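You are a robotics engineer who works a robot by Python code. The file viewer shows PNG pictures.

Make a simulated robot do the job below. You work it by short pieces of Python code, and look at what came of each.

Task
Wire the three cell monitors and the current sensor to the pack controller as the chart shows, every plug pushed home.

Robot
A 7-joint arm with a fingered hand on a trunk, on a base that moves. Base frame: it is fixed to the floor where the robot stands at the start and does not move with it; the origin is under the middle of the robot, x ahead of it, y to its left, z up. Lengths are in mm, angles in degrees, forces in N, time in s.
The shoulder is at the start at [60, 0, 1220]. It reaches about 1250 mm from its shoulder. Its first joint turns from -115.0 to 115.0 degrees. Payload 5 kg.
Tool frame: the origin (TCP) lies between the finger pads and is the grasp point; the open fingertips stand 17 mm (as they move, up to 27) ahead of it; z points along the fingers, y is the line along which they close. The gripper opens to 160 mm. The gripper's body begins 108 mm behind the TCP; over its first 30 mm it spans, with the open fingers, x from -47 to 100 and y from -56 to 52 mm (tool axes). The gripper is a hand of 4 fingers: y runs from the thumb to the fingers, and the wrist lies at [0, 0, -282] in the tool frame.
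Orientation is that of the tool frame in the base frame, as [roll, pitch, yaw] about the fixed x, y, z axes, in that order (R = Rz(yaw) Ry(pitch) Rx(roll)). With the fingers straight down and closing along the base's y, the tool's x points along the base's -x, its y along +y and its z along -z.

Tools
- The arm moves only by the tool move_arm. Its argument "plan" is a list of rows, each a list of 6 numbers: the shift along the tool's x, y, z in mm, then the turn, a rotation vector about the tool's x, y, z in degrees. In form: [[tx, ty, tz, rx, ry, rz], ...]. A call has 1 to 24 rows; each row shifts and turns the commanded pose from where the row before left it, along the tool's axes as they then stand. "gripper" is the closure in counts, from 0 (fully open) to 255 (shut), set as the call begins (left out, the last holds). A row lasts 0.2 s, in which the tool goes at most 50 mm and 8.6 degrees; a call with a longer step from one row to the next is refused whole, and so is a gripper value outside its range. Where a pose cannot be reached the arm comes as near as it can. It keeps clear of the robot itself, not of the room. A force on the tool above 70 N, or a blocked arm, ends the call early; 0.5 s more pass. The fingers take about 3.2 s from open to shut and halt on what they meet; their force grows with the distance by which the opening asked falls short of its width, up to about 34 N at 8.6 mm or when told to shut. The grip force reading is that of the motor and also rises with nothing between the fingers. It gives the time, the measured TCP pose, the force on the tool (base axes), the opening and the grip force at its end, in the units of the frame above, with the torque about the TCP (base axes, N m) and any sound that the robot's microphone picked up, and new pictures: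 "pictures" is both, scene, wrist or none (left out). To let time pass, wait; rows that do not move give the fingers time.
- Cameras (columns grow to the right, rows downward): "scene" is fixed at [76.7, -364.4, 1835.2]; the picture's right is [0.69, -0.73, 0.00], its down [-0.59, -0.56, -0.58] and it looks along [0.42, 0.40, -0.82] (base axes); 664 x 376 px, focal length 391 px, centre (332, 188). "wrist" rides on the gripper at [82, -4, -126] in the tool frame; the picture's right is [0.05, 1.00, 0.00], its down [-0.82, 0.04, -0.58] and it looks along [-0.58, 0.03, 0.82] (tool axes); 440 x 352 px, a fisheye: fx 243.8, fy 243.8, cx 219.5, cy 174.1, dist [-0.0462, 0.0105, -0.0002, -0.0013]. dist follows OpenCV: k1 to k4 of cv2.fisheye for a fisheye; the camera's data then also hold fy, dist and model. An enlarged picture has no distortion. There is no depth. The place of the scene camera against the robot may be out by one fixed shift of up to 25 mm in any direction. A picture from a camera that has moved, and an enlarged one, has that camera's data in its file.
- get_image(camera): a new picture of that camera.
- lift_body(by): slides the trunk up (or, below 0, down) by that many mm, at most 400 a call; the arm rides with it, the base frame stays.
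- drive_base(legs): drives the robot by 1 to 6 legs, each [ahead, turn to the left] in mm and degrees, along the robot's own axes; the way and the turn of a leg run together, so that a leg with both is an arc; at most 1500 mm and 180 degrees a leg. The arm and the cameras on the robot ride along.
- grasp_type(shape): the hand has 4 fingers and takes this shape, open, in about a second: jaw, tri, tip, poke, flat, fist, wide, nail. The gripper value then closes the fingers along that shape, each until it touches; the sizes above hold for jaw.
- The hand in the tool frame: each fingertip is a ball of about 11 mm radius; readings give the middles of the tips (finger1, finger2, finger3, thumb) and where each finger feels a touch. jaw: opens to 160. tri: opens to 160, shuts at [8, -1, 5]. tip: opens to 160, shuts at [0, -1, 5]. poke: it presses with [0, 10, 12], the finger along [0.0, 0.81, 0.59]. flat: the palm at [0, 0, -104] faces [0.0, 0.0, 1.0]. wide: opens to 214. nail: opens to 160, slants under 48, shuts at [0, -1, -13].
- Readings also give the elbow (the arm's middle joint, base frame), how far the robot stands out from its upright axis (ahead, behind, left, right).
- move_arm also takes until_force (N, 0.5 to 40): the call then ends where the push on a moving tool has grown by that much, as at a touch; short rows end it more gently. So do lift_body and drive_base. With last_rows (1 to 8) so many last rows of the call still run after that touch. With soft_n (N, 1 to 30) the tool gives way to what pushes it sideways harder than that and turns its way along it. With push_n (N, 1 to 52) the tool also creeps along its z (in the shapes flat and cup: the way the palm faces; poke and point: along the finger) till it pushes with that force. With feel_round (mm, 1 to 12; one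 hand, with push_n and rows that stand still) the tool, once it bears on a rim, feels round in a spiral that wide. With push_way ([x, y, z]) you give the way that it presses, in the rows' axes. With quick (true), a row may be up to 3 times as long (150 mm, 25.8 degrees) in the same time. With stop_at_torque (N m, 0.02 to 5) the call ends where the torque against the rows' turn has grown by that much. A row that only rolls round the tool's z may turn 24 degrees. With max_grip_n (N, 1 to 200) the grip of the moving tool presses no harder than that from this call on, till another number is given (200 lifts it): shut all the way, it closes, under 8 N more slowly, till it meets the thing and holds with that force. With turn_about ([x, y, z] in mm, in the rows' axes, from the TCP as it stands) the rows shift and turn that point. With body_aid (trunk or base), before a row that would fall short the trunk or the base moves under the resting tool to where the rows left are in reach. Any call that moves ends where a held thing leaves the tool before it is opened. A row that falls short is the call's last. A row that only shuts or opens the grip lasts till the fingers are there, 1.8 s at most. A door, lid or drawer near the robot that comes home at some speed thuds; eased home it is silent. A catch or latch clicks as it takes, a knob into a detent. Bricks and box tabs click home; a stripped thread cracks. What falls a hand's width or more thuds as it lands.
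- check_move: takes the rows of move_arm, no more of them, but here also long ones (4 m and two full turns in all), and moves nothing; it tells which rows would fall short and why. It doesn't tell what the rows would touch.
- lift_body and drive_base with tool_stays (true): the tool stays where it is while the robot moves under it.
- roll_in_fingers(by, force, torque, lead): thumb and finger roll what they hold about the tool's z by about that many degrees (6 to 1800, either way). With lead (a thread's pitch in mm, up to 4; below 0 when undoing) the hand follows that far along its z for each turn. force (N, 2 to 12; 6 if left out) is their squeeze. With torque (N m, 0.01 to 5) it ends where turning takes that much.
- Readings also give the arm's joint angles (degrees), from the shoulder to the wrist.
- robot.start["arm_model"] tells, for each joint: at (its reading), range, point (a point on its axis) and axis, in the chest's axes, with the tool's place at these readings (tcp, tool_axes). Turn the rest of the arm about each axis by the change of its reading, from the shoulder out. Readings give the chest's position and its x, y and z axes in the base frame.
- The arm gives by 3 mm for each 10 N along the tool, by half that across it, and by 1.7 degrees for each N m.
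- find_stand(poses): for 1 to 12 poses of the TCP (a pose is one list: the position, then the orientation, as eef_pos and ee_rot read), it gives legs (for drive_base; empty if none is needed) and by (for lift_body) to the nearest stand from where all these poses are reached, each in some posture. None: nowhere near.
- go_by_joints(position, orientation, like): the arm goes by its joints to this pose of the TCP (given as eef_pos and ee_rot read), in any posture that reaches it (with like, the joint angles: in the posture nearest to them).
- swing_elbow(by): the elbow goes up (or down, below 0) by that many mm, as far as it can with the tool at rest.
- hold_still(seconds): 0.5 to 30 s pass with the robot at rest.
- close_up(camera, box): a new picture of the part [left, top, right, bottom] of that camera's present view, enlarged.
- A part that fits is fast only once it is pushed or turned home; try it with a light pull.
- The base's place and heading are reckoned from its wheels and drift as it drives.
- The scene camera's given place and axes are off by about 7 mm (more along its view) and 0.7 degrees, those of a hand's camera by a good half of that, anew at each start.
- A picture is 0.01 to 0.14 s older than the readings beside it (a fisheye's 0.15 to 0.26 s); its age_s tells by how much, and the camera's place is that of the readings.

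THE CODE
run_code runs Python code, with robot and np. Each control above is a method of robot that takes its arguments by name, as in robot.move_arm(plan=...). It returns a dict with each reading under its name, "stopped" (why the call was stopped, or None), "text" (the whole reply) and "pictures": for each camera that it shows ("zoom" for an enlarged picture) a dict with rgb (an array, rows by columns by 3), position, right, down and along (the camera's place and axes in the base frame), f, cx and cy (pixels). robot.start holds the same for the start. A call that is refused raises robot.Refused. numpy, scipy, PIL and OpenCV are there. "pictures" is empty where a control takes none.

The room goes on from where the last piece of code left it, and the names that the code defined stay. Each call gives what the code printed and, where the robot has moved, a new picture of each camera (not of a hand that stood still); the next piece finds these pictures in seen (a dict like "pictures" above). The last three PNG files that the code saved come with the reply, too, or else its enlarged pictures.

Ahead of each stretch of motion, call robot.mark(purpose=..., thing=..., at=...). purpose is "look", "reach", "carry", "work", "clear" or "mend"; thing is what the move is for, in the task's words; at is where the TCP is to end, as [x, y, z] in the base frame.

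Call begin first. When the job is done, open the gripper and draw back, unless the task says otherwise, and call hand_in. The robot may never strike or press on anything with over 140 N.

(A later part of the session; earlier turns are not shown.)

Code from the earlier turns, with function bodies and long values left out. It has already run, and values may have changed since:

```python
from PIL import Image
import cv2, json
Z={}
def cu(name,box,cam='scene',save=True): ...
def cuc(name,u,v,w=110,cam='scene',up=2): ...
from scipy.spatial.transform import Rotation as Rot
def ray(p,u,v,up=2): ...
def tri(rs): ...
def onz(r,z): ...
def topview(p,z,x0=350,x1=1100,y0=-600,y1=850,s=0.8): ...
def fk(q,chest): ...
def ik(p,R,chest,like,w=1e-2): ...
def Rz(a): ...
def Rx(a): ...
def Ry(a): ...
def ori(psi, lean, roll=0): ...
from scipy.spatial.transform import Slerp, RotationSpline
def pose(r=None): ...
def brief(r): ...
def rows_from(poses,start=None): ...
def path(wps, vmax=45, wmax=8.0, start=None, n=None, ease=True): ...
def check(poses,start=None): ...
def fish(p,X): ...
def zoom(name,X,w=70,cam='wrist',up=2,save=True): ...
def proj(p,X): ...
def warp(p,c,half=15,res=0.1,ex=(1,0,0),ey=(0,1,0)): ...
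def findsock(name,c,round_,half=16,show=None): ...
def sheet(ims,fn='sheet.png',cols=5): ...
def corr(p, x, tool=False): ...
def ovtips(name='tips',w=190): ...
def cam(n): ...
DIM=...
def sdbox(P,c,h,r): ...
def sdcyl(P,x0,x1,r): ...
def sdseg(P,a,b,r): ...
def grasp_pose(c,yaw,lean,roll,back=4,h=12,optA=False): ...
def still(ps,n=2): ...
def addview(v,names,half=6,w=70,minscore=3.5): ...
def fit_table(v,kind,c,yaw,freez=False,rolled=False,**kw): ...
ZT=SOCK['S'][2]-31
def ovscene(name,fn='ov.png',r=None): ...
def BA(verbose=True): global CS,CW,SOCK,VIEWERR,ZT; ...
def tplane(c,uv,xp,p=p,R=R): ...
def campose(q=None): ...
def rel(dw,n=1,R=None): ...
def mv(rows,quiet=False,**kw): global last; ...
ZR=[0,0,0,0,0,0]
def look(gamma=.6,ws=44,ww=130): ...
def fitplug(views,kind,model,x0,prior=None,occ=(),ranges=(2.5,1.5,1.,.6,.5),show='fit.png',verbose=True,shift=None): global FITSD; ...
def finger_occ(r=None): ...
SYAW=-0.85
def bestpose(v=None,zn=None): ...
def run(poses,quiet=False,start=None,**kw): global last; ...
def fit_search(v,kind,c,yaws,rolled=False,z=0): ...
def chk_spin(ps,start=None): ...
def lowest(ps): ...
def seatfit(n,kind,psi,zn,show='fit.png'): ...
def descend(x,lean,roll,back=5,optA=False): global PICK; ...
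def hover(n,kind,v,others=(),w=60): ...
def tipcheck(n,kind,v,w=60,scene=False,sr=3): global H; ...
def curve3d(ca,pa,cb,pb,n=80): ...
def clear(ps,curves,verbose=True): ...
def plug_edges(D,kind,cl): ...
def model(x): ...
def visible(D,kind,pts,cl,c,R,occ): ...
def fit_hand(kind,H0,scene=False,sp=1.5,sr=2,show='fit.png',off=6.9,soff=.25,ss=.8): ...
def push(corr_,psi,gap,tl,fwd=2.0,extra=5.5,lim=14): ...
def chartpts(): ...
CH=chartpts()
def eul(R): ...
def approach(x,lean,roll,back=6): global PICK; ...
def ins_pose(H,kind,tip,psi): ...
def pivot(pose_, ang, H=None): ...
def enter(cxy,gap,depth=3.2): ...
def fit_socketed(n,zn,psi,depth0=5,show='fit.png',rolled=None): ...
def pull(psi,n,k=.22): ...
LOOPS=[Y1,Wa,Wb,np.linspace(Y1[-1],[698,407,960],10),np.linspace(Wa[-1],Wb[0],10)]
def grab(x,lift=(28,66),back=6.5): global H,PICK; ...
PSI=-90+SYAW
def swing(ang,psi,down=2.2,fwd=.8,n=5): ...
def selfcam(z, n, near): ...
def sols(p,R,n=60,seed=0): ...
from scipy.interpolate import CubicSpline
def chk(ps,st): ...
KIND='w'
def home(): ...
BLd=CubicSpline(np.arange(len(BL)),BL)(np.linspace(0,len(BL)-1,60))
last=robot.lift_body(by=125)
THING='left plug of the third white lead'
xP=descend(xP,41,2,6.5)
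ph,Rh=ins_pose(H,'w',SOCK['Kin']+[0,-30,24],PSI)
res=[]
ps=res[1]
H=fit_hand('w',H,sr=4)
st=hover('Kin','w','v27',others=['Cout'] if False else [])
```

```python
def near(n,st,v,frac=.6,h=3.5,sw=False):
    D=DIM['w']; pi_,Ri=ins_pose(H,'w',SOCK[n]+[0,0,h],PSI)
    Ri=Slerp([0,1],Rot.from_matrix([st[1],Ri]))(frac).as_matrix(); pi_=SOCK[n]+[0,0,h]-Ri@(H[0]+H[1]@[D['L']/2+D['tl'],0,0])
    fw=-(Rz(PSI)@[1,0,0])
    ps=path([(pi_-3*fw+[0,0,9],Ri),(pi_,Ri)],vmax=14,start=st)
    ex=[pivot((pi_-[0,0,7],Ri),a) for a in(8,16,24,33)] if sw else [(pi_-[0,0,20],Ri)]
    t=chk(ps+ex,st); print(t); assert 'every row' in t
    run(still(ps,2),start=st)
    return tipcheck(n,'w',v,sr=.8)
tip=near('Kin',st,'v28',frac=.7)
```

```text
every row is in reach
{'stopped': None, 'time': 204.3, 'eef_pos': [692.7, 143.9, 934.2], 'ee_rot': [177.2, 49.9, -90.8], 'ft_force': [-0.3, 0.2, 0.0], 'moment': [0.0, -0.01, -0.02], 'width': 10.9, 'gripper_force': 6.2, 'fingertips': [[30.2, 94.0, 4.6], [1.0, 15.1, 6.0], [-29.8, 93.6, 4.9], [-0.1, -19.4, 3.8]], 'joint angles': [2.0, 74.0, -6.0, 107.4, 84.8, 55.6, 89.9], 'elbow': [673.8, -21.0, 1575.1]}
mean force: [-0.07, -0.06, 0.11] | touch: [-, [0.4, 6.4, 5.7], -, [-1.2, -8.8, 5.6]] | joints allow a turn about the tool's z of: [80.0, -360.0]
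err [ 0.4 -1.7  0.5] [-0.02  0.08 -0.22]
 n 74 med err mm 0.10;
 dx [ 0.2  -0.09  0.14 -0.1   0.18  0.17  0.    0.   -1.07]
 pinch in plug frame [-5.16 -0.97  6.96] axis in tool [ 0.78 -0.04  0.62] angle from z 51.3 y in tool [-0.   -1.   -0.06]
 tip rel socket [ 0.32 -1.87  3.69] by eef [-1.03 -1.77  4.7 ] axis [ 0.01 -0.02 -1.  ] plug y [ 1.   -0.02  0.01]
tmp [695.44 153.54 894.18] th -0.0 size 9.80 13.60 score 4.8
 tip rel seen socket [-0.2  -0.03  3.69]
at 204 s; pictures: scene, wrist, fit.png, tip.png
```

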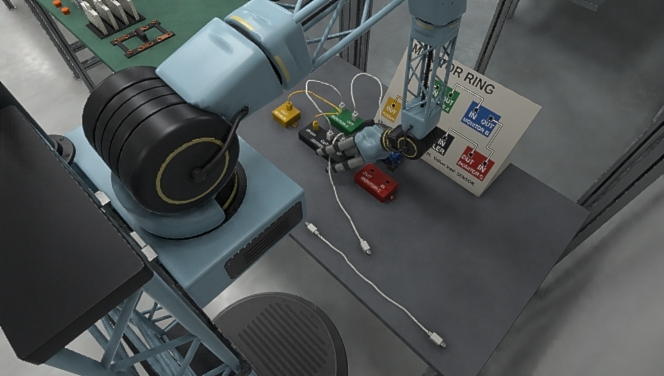

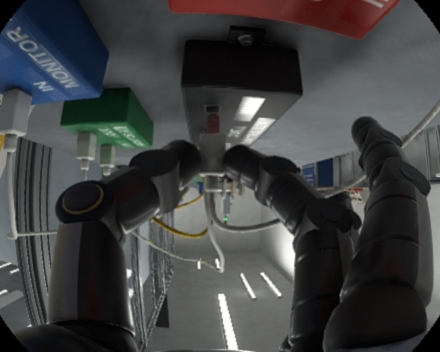

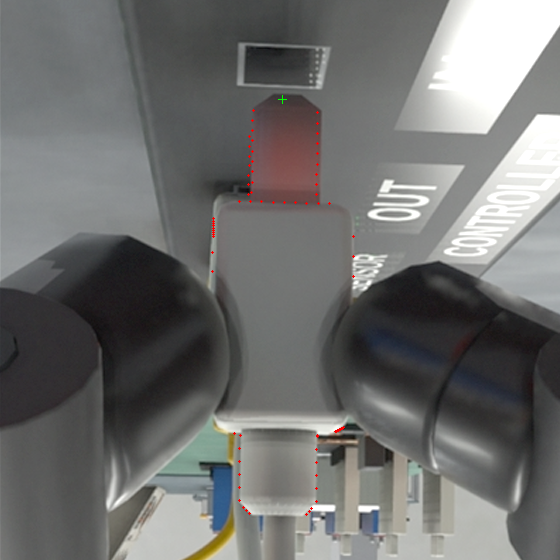

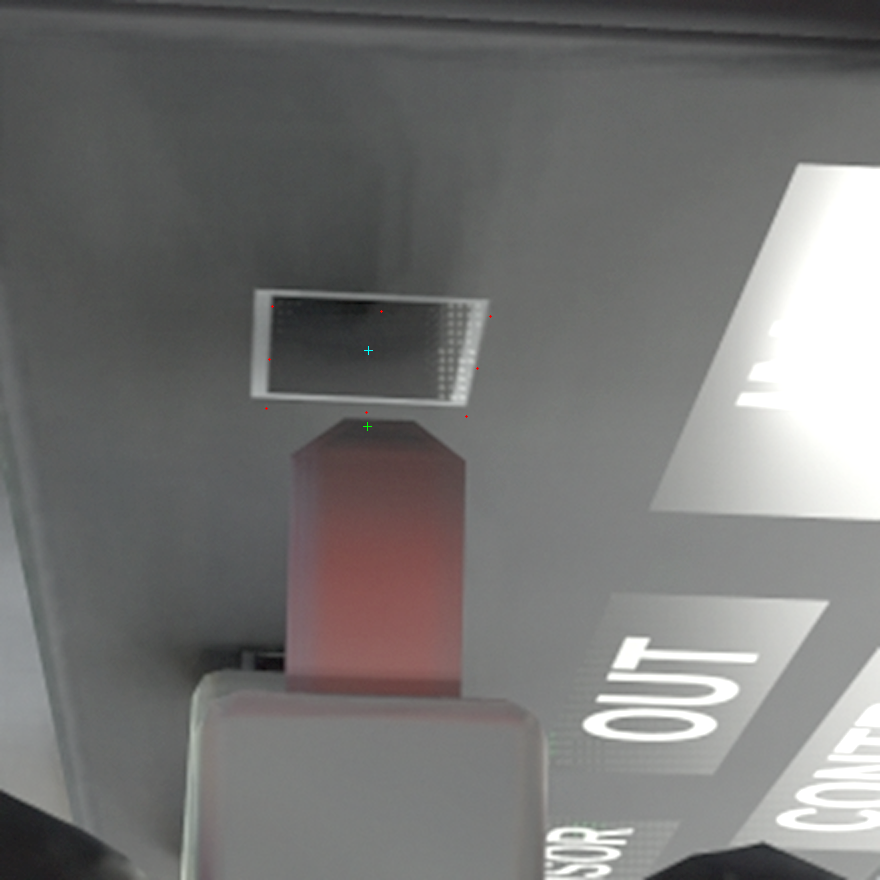

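```python
for n in['Bin','Aout','Kout']: zoom('lo_'+n,SOCK[n]+[0,-6,3],30,save=False)
im=np.hstack([np.clip((Z['lo_'+n]['rgb']/255.)**.6*255,0,255).astype('u1') for n in['Bin','Aout','Kout']]); Image.fromarray(im).save('lo.png')
robot.mark(purpose='work',thing='white plug into controller IN',at=(pose()[0]+[0,0,-18]).tolist())
push([.5,-1.0],PSI,3.8,14)
print([l for l in last['text'].split('\n') if 'heard' in l])
```

```text
{'stopped': None, 'time': 207.5, 'eef_pos': [696.0, 143.8, 915.7], 'ee_rot': [177.4, 50.0, -90.6], 'ft_force': [-0.5, -3.5, 12.8], 'moment': [0.04, -0.06, -0.08], 'width': 11.2, 'gripper_force': 20.2, 'fingertips': [[30.2, 94.0, 4.6], [-0.5, 14.3, 5.5], [-30.1, 95.3, 4.0], [0.0, -19.0, 2.5]], 'joint angles': [2.5, 76.3, -5.6, 105.4, 84.9, 55.4, 89.5], 'elbow': [676.4, -26.0, 1552.8]}
touch: [-, [0.1, 7.6, 6.0], -, [0.1, -8.5, 3.2]] | joints allow a turn about the tool's z of: [80.0, -360.0] | heard: snap
moved [  0.62  -0.26 -18.63]
['heard: snap']
at 208 s; pictures: scene, wrist, lo.png
```

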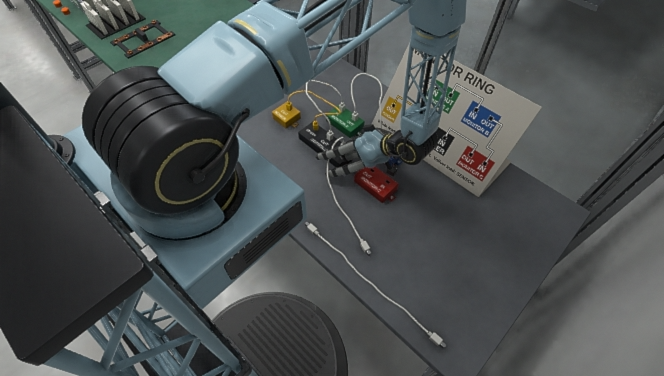

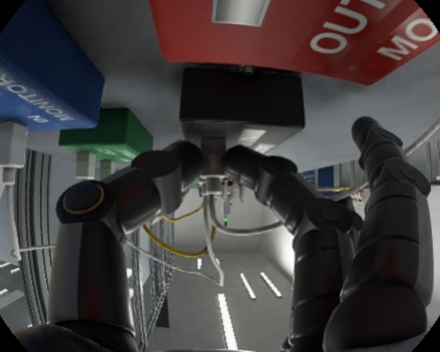

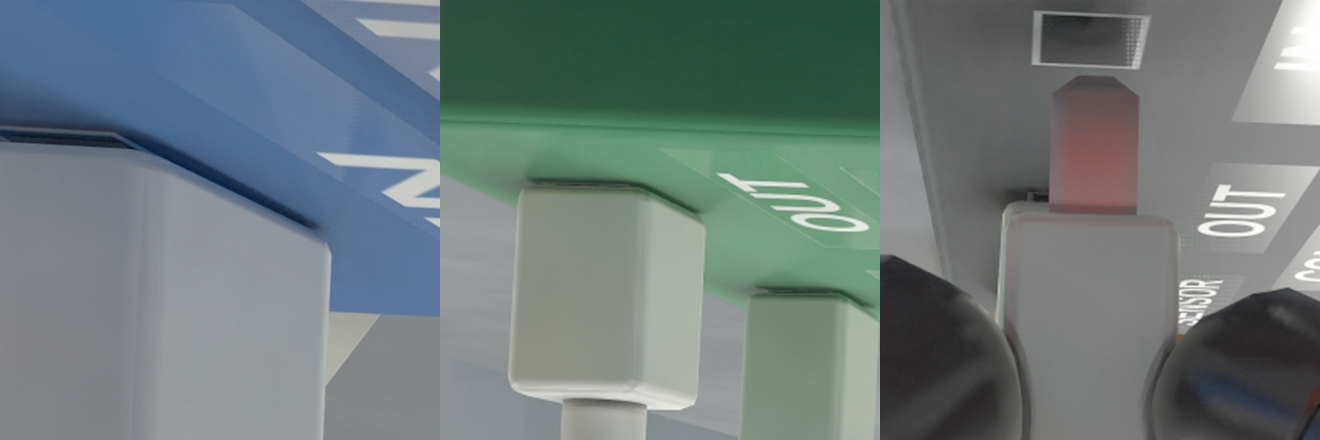

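```python
def seatpic(n,name): 
    z=zoom(name,SOCK[n]+[0,-6,3],26,save=False); return np.clip((z['rgb']/255.)**.5*270,0,255).astype('u1')
a=seatpic('Kin','k_a')
pull(PSI,'Kin',.22)
b=seatpic('Kin','k_b')
Image.fromarray(np.hstack([a,b])).resize((1760,880),Image.LANCZOS).save('ab.png')
```

```text
{'stopped': None, 'time': 208.9, 'eef_pos': [694.5, 143.3, 916.7], 'ee_rot': [177.1, 49.9, -90.8], 'ft_force': [0.0, 0.0, -4.6], 'moment': [-0.05, 0.03, 0.0], 'width': 10.9, 'gripper_force': 19.7, 'fingertips': [[30.5, 94.7, 4.6], [-0.5, 14.3, 5.5], [-29.6, 95.0, 5.2], [0.6, -19.0, 3.5]], 'joint angles': [2.5, 76.0, -5.6, 105.7, 84.8, 55.1, 89.7], 'elbow': [682.2, -23.1, 1556.4]}
mean force: [0.12, -0.06, -4.35] | touch: [-, [0.0, 7.2, 6.2], -, [-0.2, -9.1, 5.1]] | joints allow a turn about the tool's z of: [80.0, -360.0]
moved [-0.24  0.02  1.53]
at 209 s; pictures: scene, wrist, seat2.png, ab.png
```

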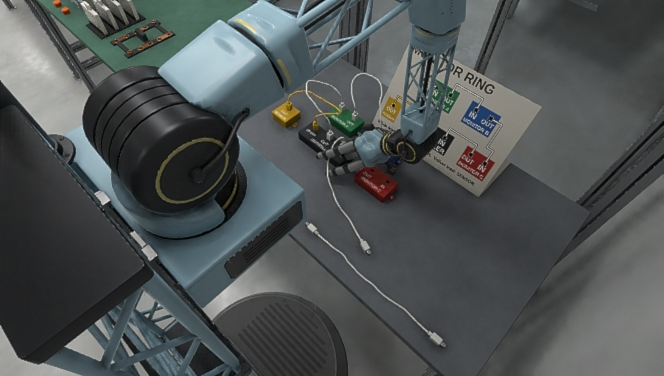

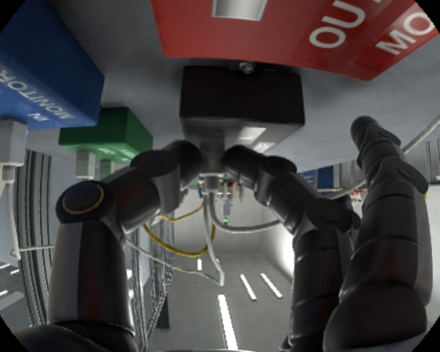

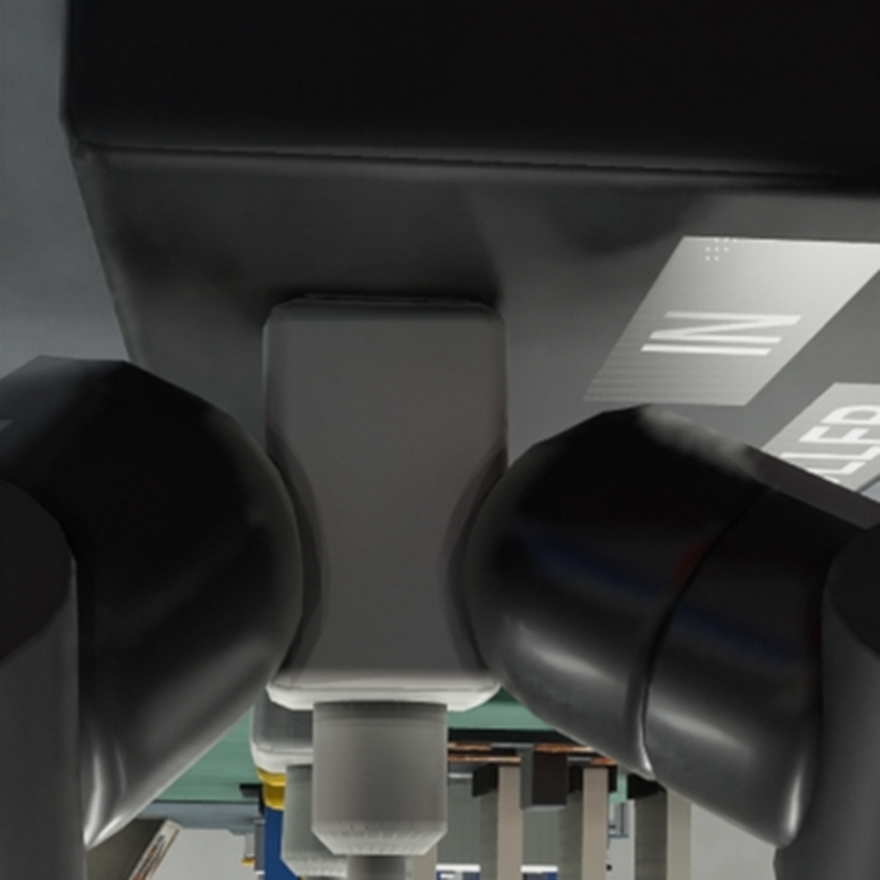

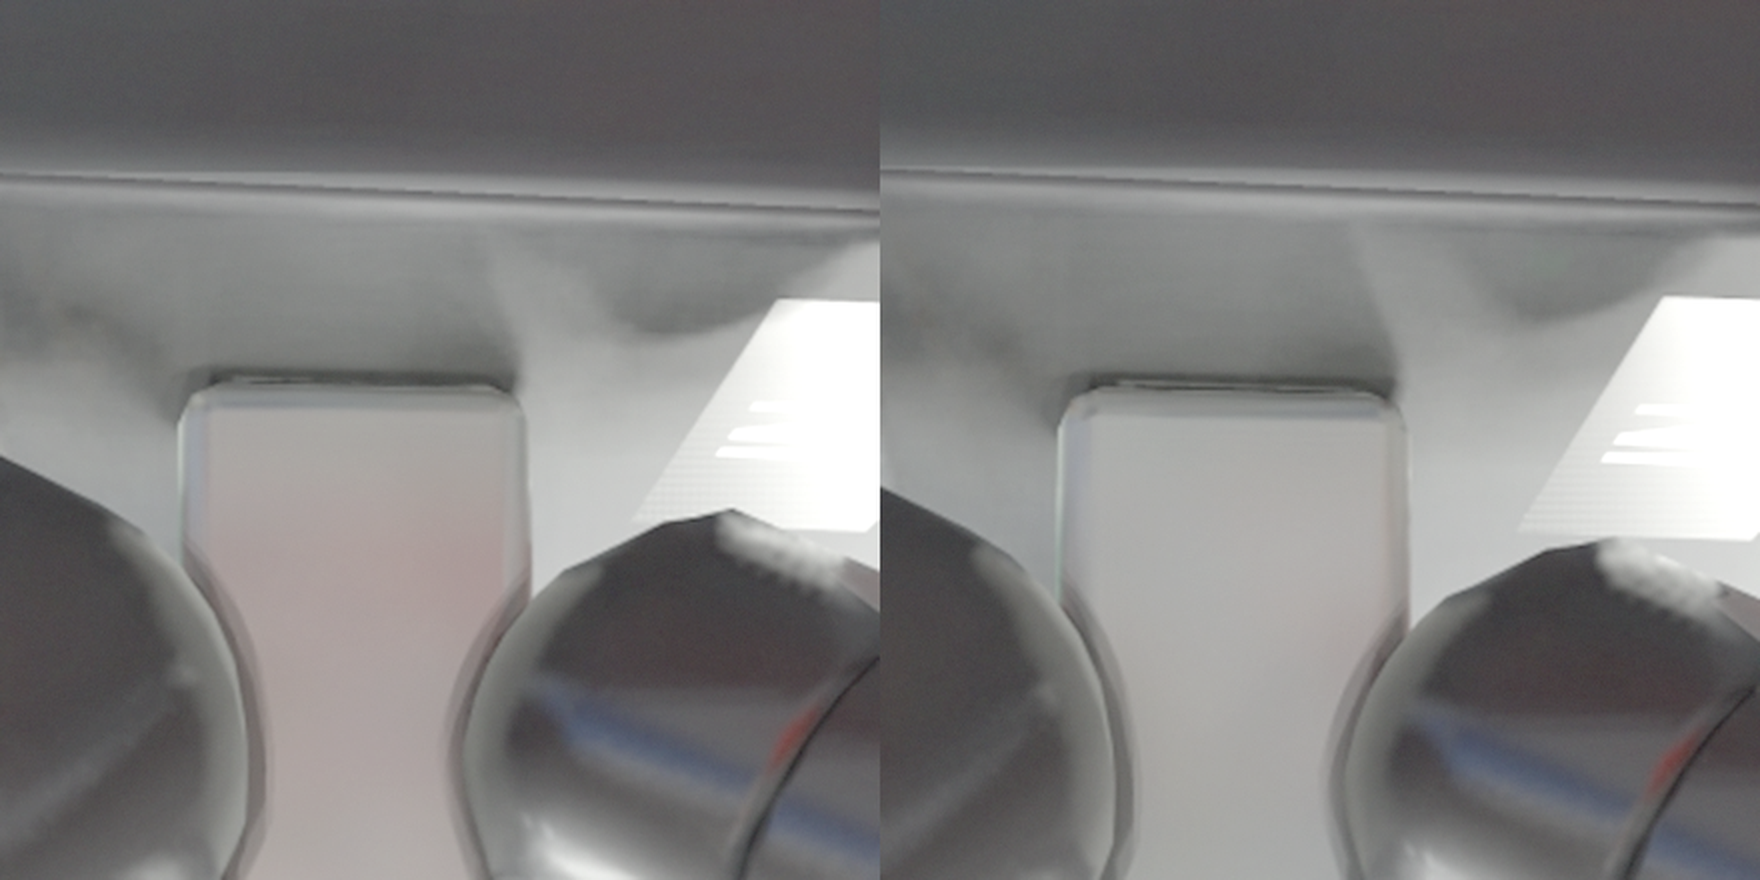

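```python
def rect(zn,n,face=-90,w=13,h=6,k=30,g=.5,off=7.3):
    # resample the picture on the vertical plane of the plug's near face; k px/mm; the line marks the box top
    c=cam(zn); nrm=Rz(face)@[1,0,0]; e=Rz(face+90)@[1,0,0]
    a,b=np.meshgrid(np.arange(-w,w,1/k),np.arange(h,-h/2,-1/k))
    X=SOCK[n]+nrm*off+a[...,None]*e+b[...,None]*np.array([0,0,1.])
    uv=proj(c,X.reshape(-1,3)).reshape(*a.shape,2).astype('f4')
    im=cv2.remap(Z[zn]['rgb'],uv[...,0]-.5,uv[...,1]-.5,cv2.INTER_CUBIC); im=(im/255.)**g; im=(im-im.min())/(np.percentile(im,99)-im.min()); im=np.clip(im*255,0,255).astype('u1')
    for mm in range(-2,5): cv2.line(im,(0,int((h-mm)*k)),(14,int((h-mm)*k)),(255,0,0),1)
    d=c['position']-SOCK[n]; cv2.putText(im,'%s el %.0f'%(n,np.degrees(np.arctan2(d[2],np.hypot(*d[:2])))),(30,20),0,.7,(255,255,0),2)
    return im
for n in['Bin','Aout','Ain']: zoom('lo2_'+n,SOCK[n]+[0,-6,3],26,save=False)
ims=[rect('lo_Kout','Kout'),rect('k_b','Kin'),rect('lo_Bin','Bin'),rect('lo_Aout','Aout'),rect('lo_Aout','Ain'),rect('lo2_Bin','Bin',face=180)]
Image.fromarray(np.vstack([np.hstack(ims[i:i+2]) for i in(0,2,4)])).save('gaps.png')
```

```text
at 209 s; pictures: gaps.png
```

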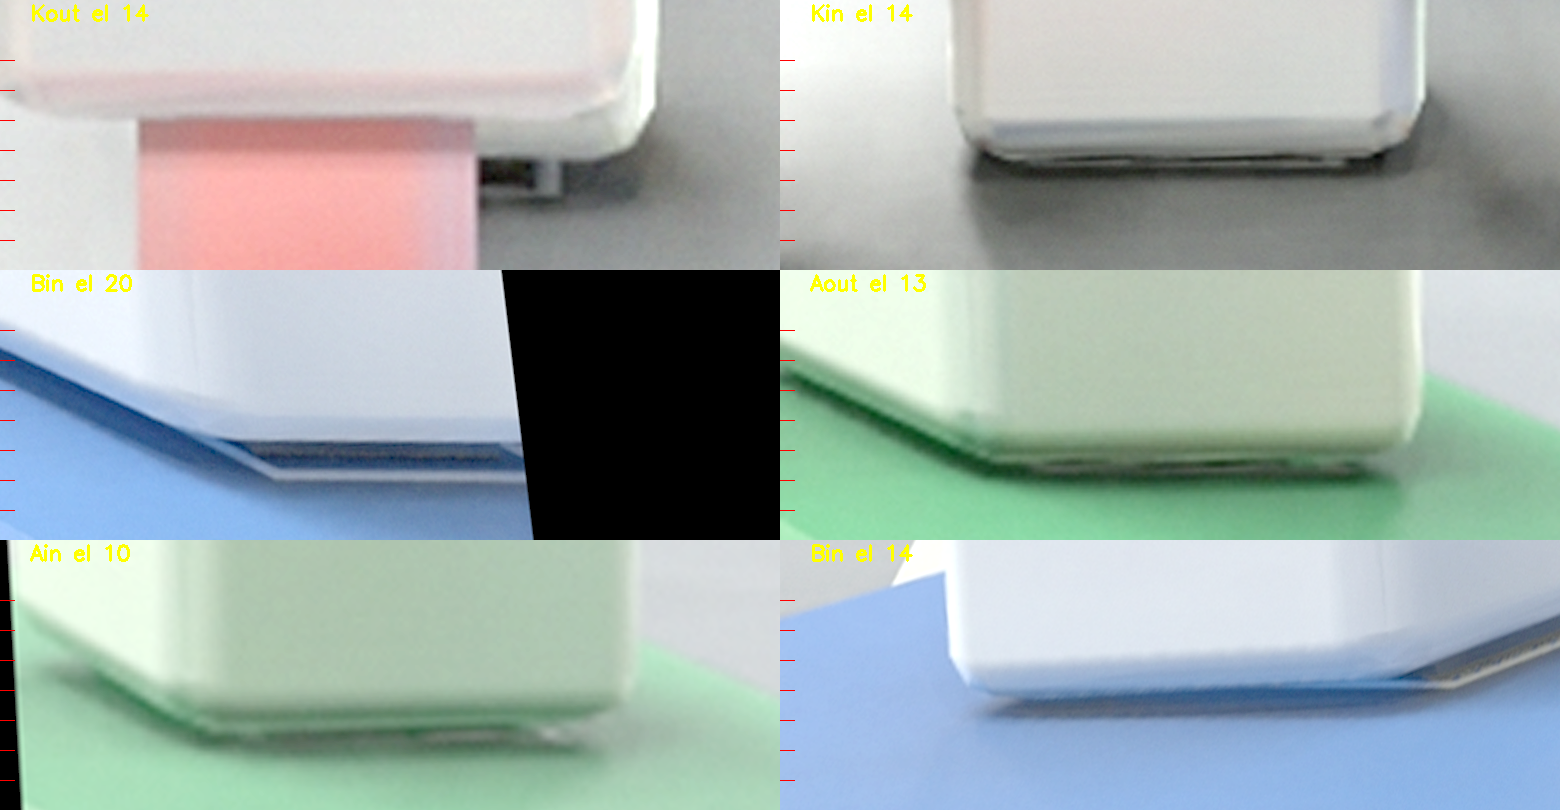

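```python
robot.mark(purpose='clear',thing='white plug in controller IN',at=(pose()[0]+[10,-50,70]).tolist())
mv([ZR]*3,gripper=207)
c0=onz(ray(dict(cam('loops'),**{}),0,0),ZT+8) if False else None
ps_=robot.get_image(camera='scene')['pictures']['scene']
z=zoom('fs',[545,-110,ZT+8],40,'scene')
z=zoom('loops',[610,40,ZT+40],150,'scene')
```

```text
{'stopped': None, 'time': 211.6, 'eef_pos': [694.6, 143.4, 916.5], 'ee_rot': [177.2, 49.9, -90.8], 'ft_force': [-0.2, -0.6, 0.4], 'moment': [0.04, 0.0, -0.01], 'width': 30.1, 'gripper_force': 0.1, 'fingertips': [[30.2, 124.6, -14.6], [0.1, 26.5, 6.0], [-29.9, 124.7, -15.1], [-0.5, -27.8, 4.2]], 'joint angles': [2.5, 76.1, -5.5, 105.6, 84.8, 55.2, 89.7], 'elbow': [682.2, -23.1, 1556.4]}
mean force: [-0.02, -0.45, -0.14] | joints allow a turn about the tool's z of: [80.0, -360.0]
at 212 s; pictures: scene, wrist, fs.png, loops.png
```

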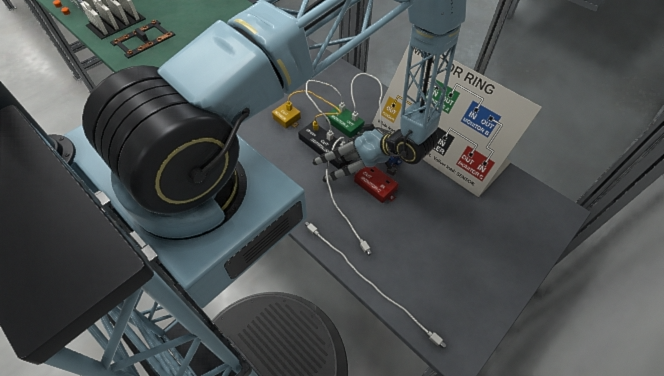

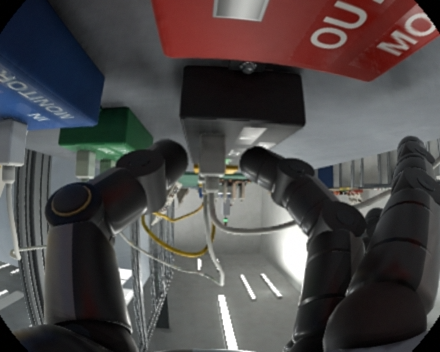

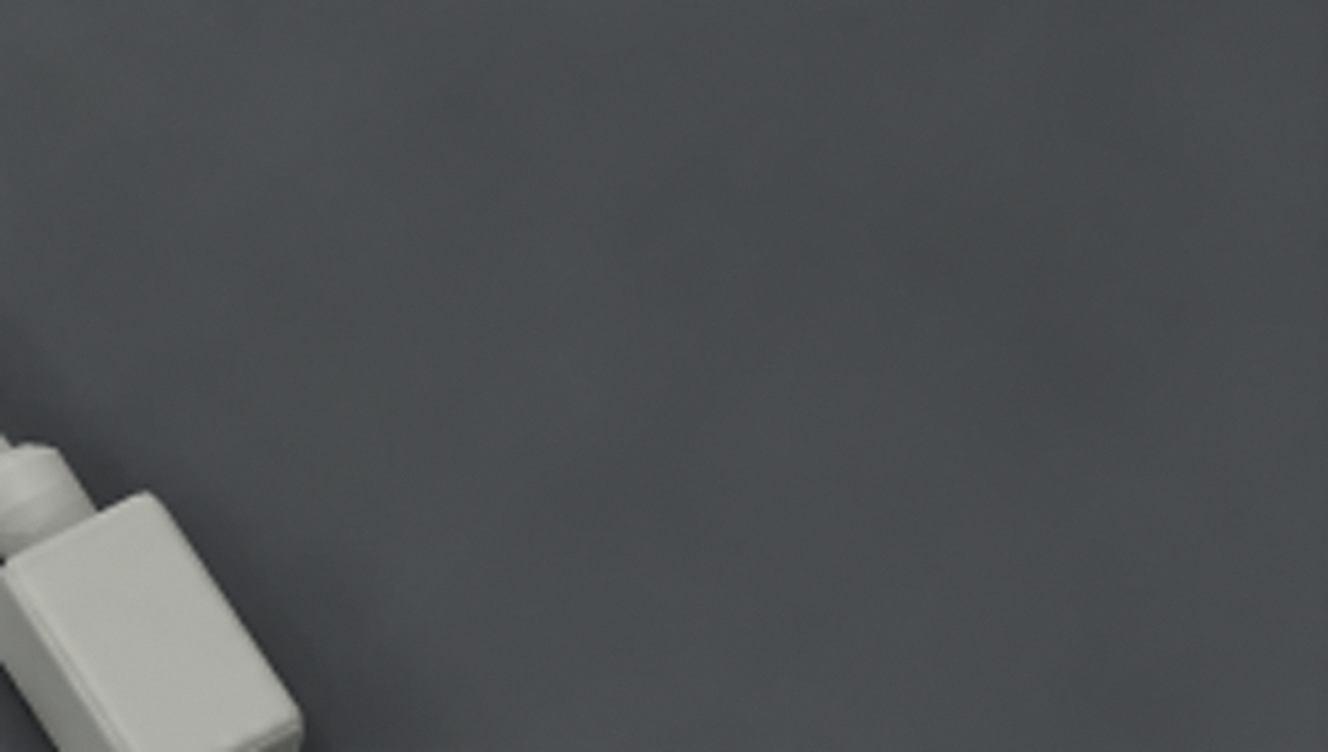

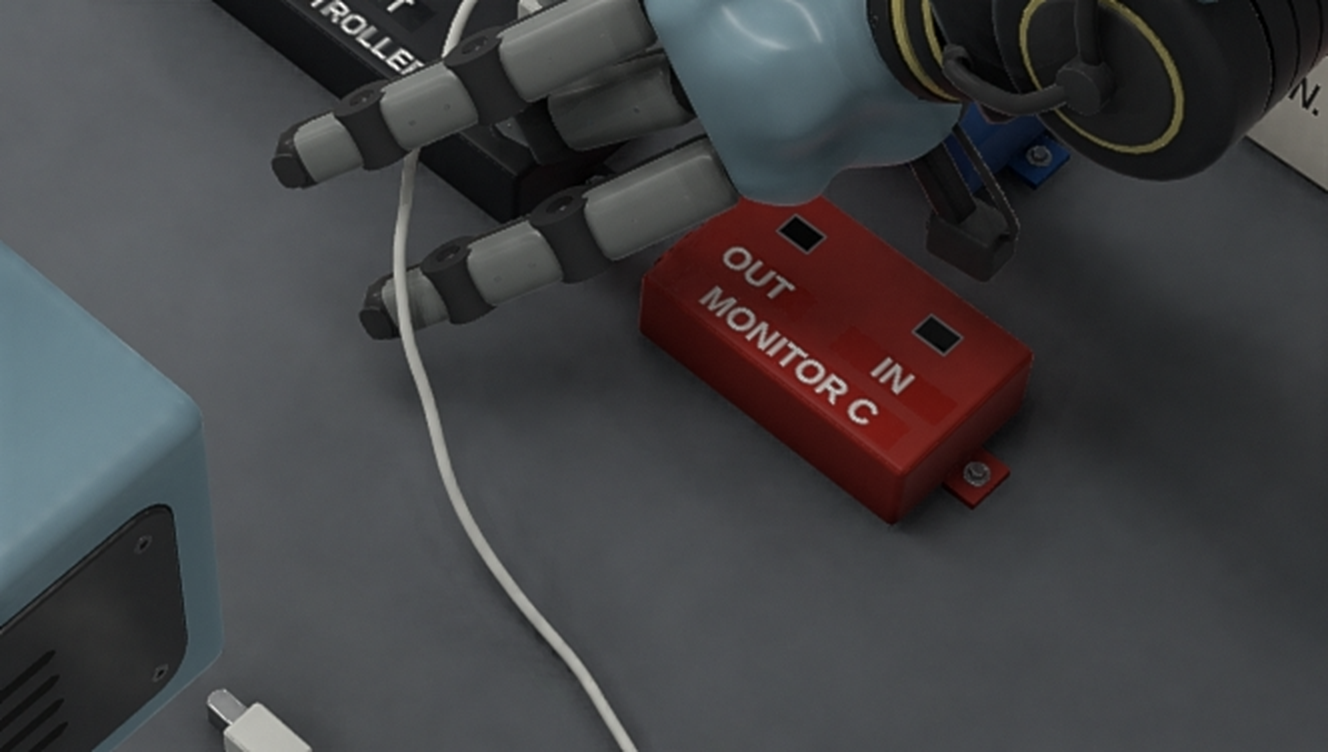

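```python
c0=onz(ray(cam('fs'),150,640),ZT+15); print(c0)
z=zoom('fs',[c0[0],c0[1],ZT+8],36,'scene')
xa=fit_table(['fs'],'w',c0,-103,rolled=False,show='fa.png'); xb=fit_table(['fs'],'w',c0,-103,rolled=True,show='fb.png')
```

```text
[ 498.   -105.47  875.68]
 n 88 med err mm 0.15;['fs'] [ 497.87 -105.79 -107.74   -0.  ] z 868.3818382982097
 n 72 med err mm 0.17;['fs'] [ 497.9  -105.8  -107.52   -0.  ] z 868.3816456658146
at 212 s; pictures: fs.png, fa.png, fb.png
```

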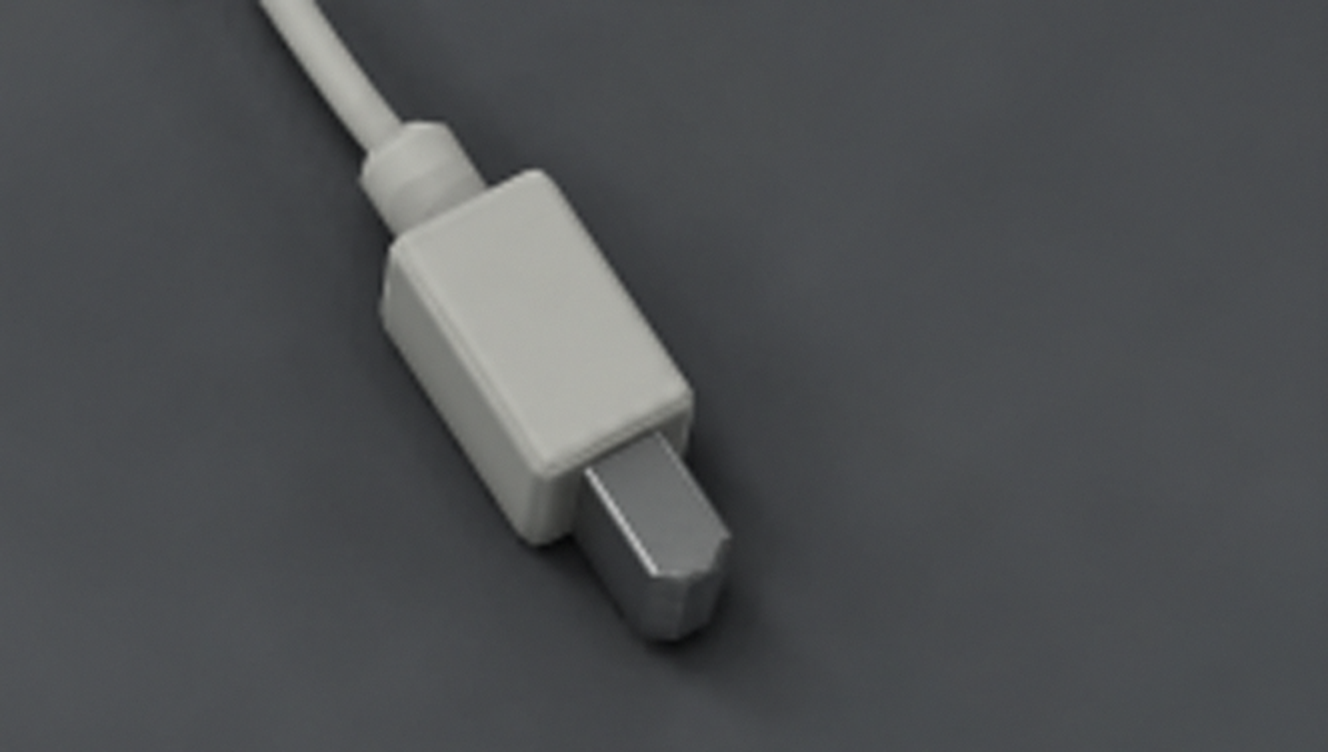

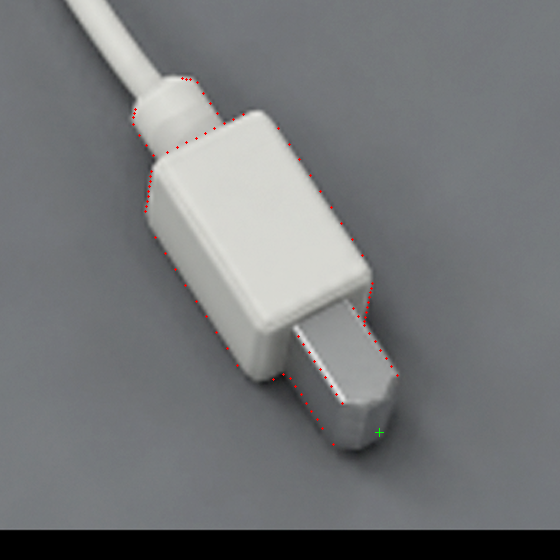

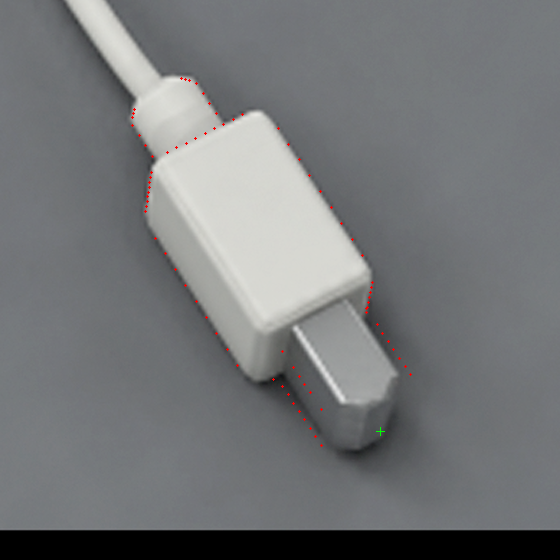

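```python
THING='free plug of the white lead from controller IN'; DEST=(SOCK['Cout']+[0,0,25]).tolist(); ROLLED=False
xP=xa.copy(); st=campose(); p,R=st
pg,Rg=grasp_pose(xP,xP[2],41,2,back=6.5,h=15); pre=pg+Rz(xP[2])@[-8,0,55]
KC=np.array([[695,155,930],[690,156,955],[660,152,965],[620,138,950],[585,110,925],[555,55,890],[530,-10,866],[512,-60,865],[505,-85,868]])
KCd=CubicSpline(np.arange(len(KC)),KC)(np.linspace(0,len(KC)-1,80))
ps1=[(p+[2,-10,5],R),(p+[10,-28,14],R),(p+[32,-50,28],R)]
wps=[(p+[40,-95,60],ori(-92,-40,0)),(np.array([650,-60,1010]),ori(-98,0,0)),(np.array([530,-92,975]),ori(-106,36,2)),(pre,Rg)]
ps2=path(wps,vmax=42,start=ps1[-1],ease=False)
ps=ps1+ps2; chk_spin(ps,st); clear(ps,[KCd]); clear(ps,LOOPS+[BLd]); clear(ps,[CH+[10,0,0]]); t=chk(ps+[(pg,Rg)],st); print(t)
```

```text
rows 16 sum turn [ 0.36 90.6  15.32] max 39.4 7.5
5/3(874) -4/3(883) 18/3(897) 50/3(919) 74/3(932) 94/3(941) 110/3(950) 118/3(957) 123/3(962) 123/3(966) 121/3(967) 117/3(965) 108/3(961) 100/14(955) 85/6(937) 51/9(902)
40/11(874) 40/11(883) 41/10(897) 61/9(919) 82/9(932) 109/9(941) 139/9(950) 168/9(957) 194/10(962) 212/11(966) 225/11(967) 240/11(965) 255/11(961) 250/13(955) 228/13(937) 199/13(902)
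122/11(874) 119/11(883) 108/11(897) 119/11(919) 130/11(932) 144/11(941) 163/11(950) 183/11(957) 203/11(962) 221/11(966) 236/11(967) 253/11(965) 268/11(961) 281/11(955) 292/11(937) 294/11(902)
every row is in reach
at 212 s; pictures: scene, wrist
```

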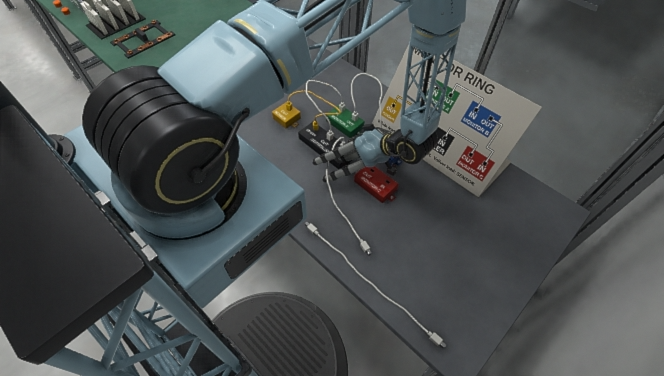

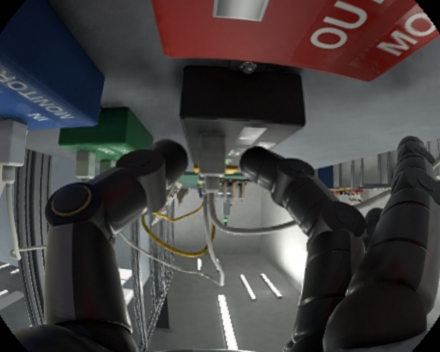

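```python
robot.mark(purpose='reach',thing=THING,at=pg.tolist())
run(still(ps,2),start=st,gripper=207)
zoom('pk0',[xP[0],xP[1],ZT+8],100,save=False); xP=fit_table(['pk0'],KIND,xP,xP[2],rolled=ROLLED)
z=zoom('loops',[720,200,ZT+40],130,'scene')
```

```text
{'stopped': None, 'time': 215.8, 'eef_pos': [501.2, -87.1, 935.5], 'ee_rot': [177.1, -40.9, -106.0], 'ft_force': [-0.8, 0.8, 0.0], 'moment': [-0.02, 0.01, 0.01], 'width': 30.1, 'gripper_force': 0.0, 'fingertips': [[29.6, 124.0, -14.8], [0.1, 26.5, 6.0], [-30.1, 125.0, -15.0], [-0.5, -27.8, 4.2]], 'joint angles': [-58.9, 88.5, -39.9, 126.2, 67.9, 24.2, 164.8], 'elbow': [467.8, 412.5, 1455.9]}
mean force: [0.28, 0.38, -0.69] | joints allow a turn about the tool's z of: [10.0, -360.0]
err [-1.6  1.1  0.6] [ 0.18  0.13 -0.2 ]
 n 26 med err mm 0.08;['pk0'] [ 496.26 -110.76 -112.38   -0.  ] z 868.3825954529965
at 216 s; pictures: scene, wrist, fit.png, loops.png
```

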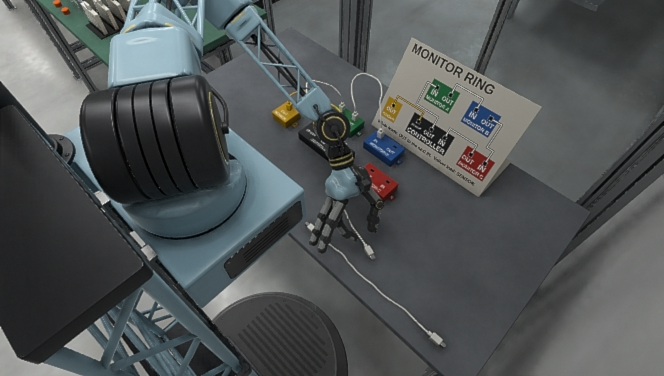

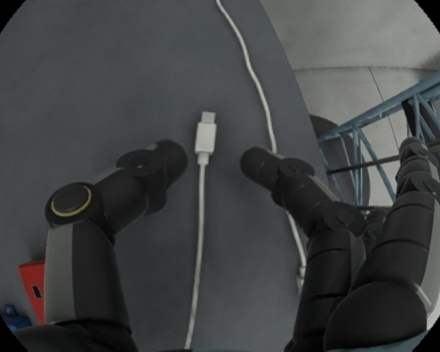

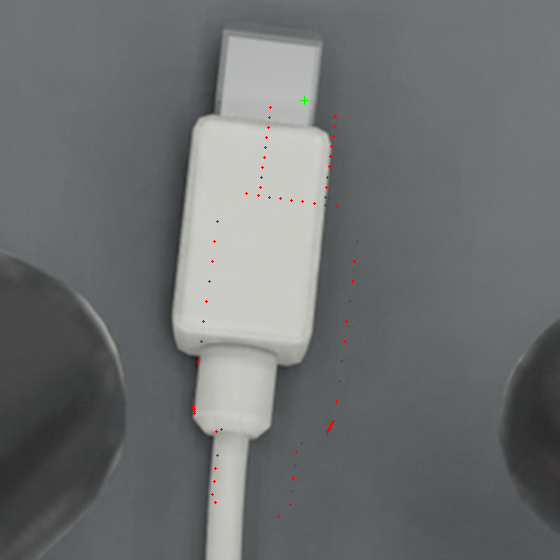

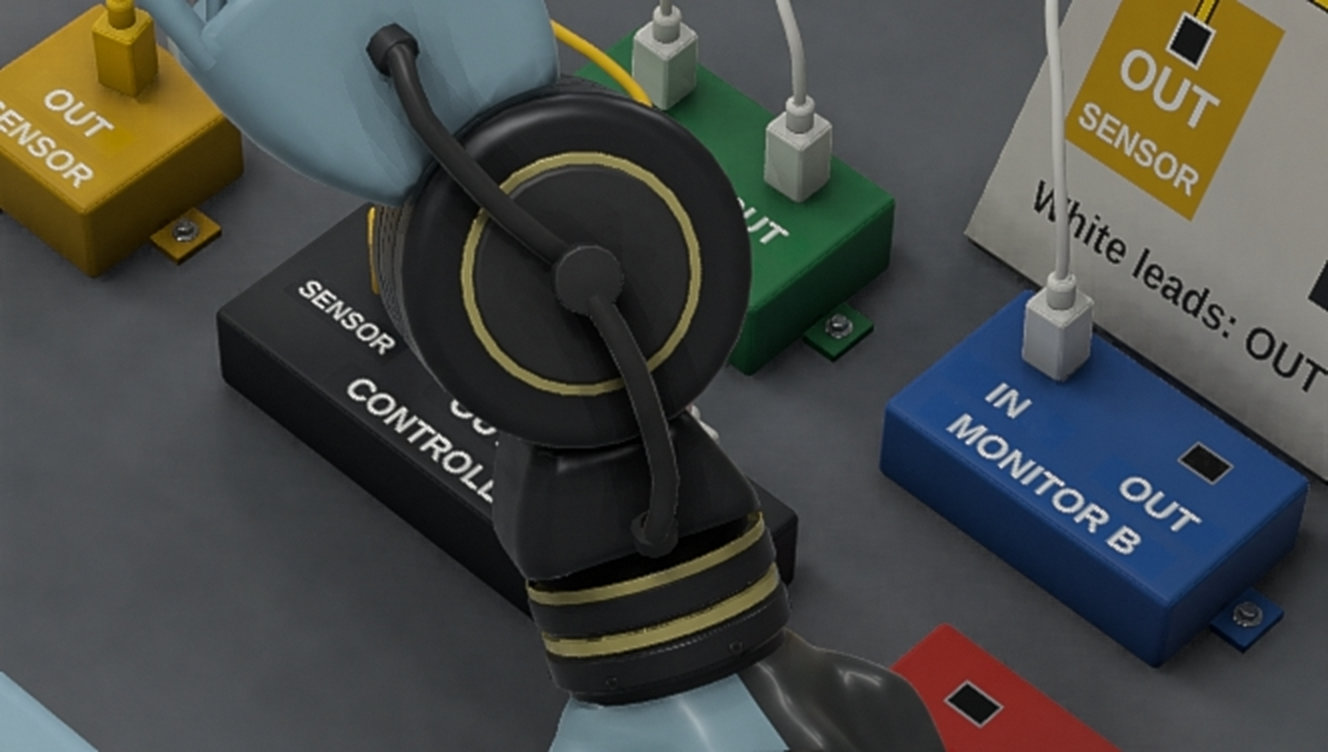

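```python
ROLLED=True
c0=onz(ray(cam('pk0'),*(proj(cam('pk0'),np.array([500,-116,ZT+8.]))),up=1),ZT+8)
xP=fit_table(['pk0'],KIND,[504,-119],-110,rolled=True)
z=zoom('fs',[xP[0],xP[1],ZT+8],36,'scene',save=False); xs=fit_table(['fs'],KIND,xP,xP[2],rolled=True,show='fb.png')
ch=np.array(last['chest position'])
Rc=ori(180+SYAW,-46,3); pc=SOCK['Cout']+[-10,0,35]
print(sols(pc,Rc,24).round(0)); print(sols(pc,ori(180+SYAW,-12,3),12).round(0))
```

```text
n 21 med err mm 0.18;['pk0'] [ 503.02 -122.71 -118.76    0.  ] z 868.3835149249735
 n 86 med err mm 0.12;['fs'] [ 494.79 -122.4  -110.87   -0.  ] z 868.3820901864365
[[ -49.   90.  -30.  133.    6.  -73.  -34.  526.  364. 1442.]
 [ -18.   79.   -9.  133.    4.  -76.  -70.  659.  150. 1535.]
 [ -15.   78.   -7.  133.    4.  -76.  -74.  665.  127. 1538.]
 [  -8.   78.   -2.  133.    3.  -77.  -81.  676.   69. 1543.]
 [  11.   79.   12.  133.    1.  -77. -102.  675.  -85. 1529.]
 [  17.   81.   17.  133.   -0.  -77. -109.  664. -137. 1515.]
 [  26.   84.   23.  133.   -1.  -77. -119.  640. -206. 1489.]
 [  26.   84.   23.  133.   -1.  -77. -120.  640. -208. 1489.]
 [  30.   86.   25.  133.   -2.  -77. -123.  628. -231. 1477.]
 [  47.   96.   36.  133.   -4.  -76. -146.  537. -344. 1391.]
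 [  50.   98.   37.  133.   -4.  -76. -149.  521. -356. 1377.]
 [  50.   98.   37.  133.   -5.  -76. -150.  516. -360. 1372.]
 [ 104.  142.   43.  133.   -6.  -68.  140.  144. -282. 1066.]
 [  77.  122.   46.  133.   -7.  -72.  172.  304. -393. 1191.]
 [  77.  122.   46.  133.   -7.  -72.  172.  304. -393. 1191.]]
[[ -41.   76.  -38.  125.  130.   44.  171.  571.  305. 1568.]
 [ -25.   67.  -22.  125.  -41.  -30.  -32.  620.  187. 1637.]
 [ -15.   64.  -12.  125.  -28.  -24.  -51.  638.  111. 1659.]
 [  -8.   63.   -5.  125.  164.   21.  113.  644.   61. 1665.]
 [  -2.   63.    1.  125.   -3.  -20.  -83.  648.   16. 1667.]
 [   4.   63.    7.  125.    9.  -21.  -99.  648.  -27. 1664.]
 [  15.   65.   18.  125.   30.  -24. -126.  642. -110. 1647.]
 [  32.   74.   35.  125.   47.  -37. -157.  610. -240. 1584.]
 [  40.   80.   43.  125. -129.   45.   13.  583. -297. 1535.]
 [  46.   86.   49.  125. -128.   52.    5.  552. -340. 1481.]
 [  56.  100.   59.  125.   51.  -66.  172.  486. -385. 1372.]
 [  79.  150.   79.  125. -152.  104.  -51.  274. -232. 1043.]]
at 216 s; pictures: fit.png, fb.png
```

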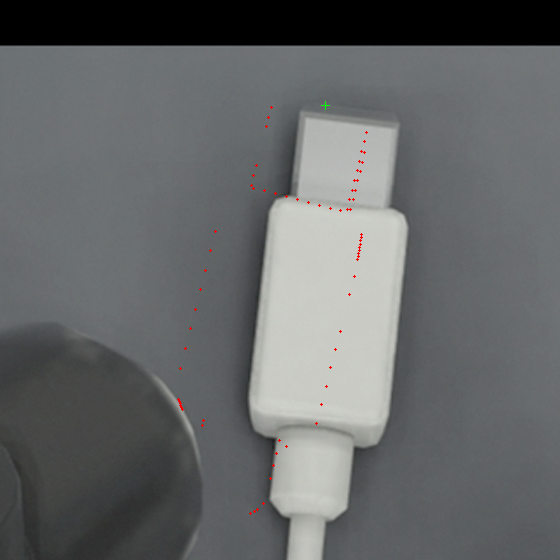

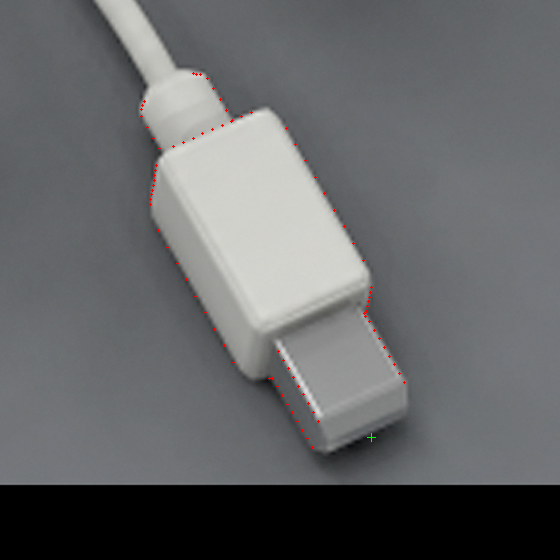

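```python
print(sols(SOCK['Cout']+[10,0,35],ori(SYAW,-49,2),12).round(0))
xP=fit_table(['pk0'],KIND,xs,xs[2],rolled=True)
pg,Rg=grasp_pose(xP,xP[2],41,2,back=6.5,h=15); st=campose()
t=chk(path([(pg+[0,0,10],Rg),(pg-[0,0,5],Rg)],start=st),st); print(t)
```

```text
[[ -39.  105.  -65.   74. -112. -101. -124.  580.  271. 1333.]
 [ -37.  100.  -58.   74.   62.   97.   58.  597.  261. 1366.]
 [ -20.   85.  -26.   74. -151.  -79. -104.  661.  152. 1484.]
 [ -16.   83.  -19.   74. -158.  -77. -100.  670.  121. 1497.]
 [ -14.   83.  -17.   74. -161.  -76.  -98.  672.  109. 1502.]
 [  -6.   81.   -4.   74.    6.   74.   91.  681.   47. 1513.]
 [   5.   82.   12.   74.  -11.   75.  102.  683.  -30. 1507.]
 [   8.   83.   17.   74.  164.  -75.  -74.  681.  -54. 1502.]
 [  20.   89.   38.   74.  -38.   82.  119.  662. -147. 1452.]
 [  22.   90.   40.   74.  -40.   84.  121.  658. -157. 1444.]]
 n 81 med err mm 0.09;['pk0'] [ 496.6  -120.51 -110.76   -0.01] z 868.3743441968171
every row is in reach
at 216 s; pictures: scene, wrist, fit.png
```

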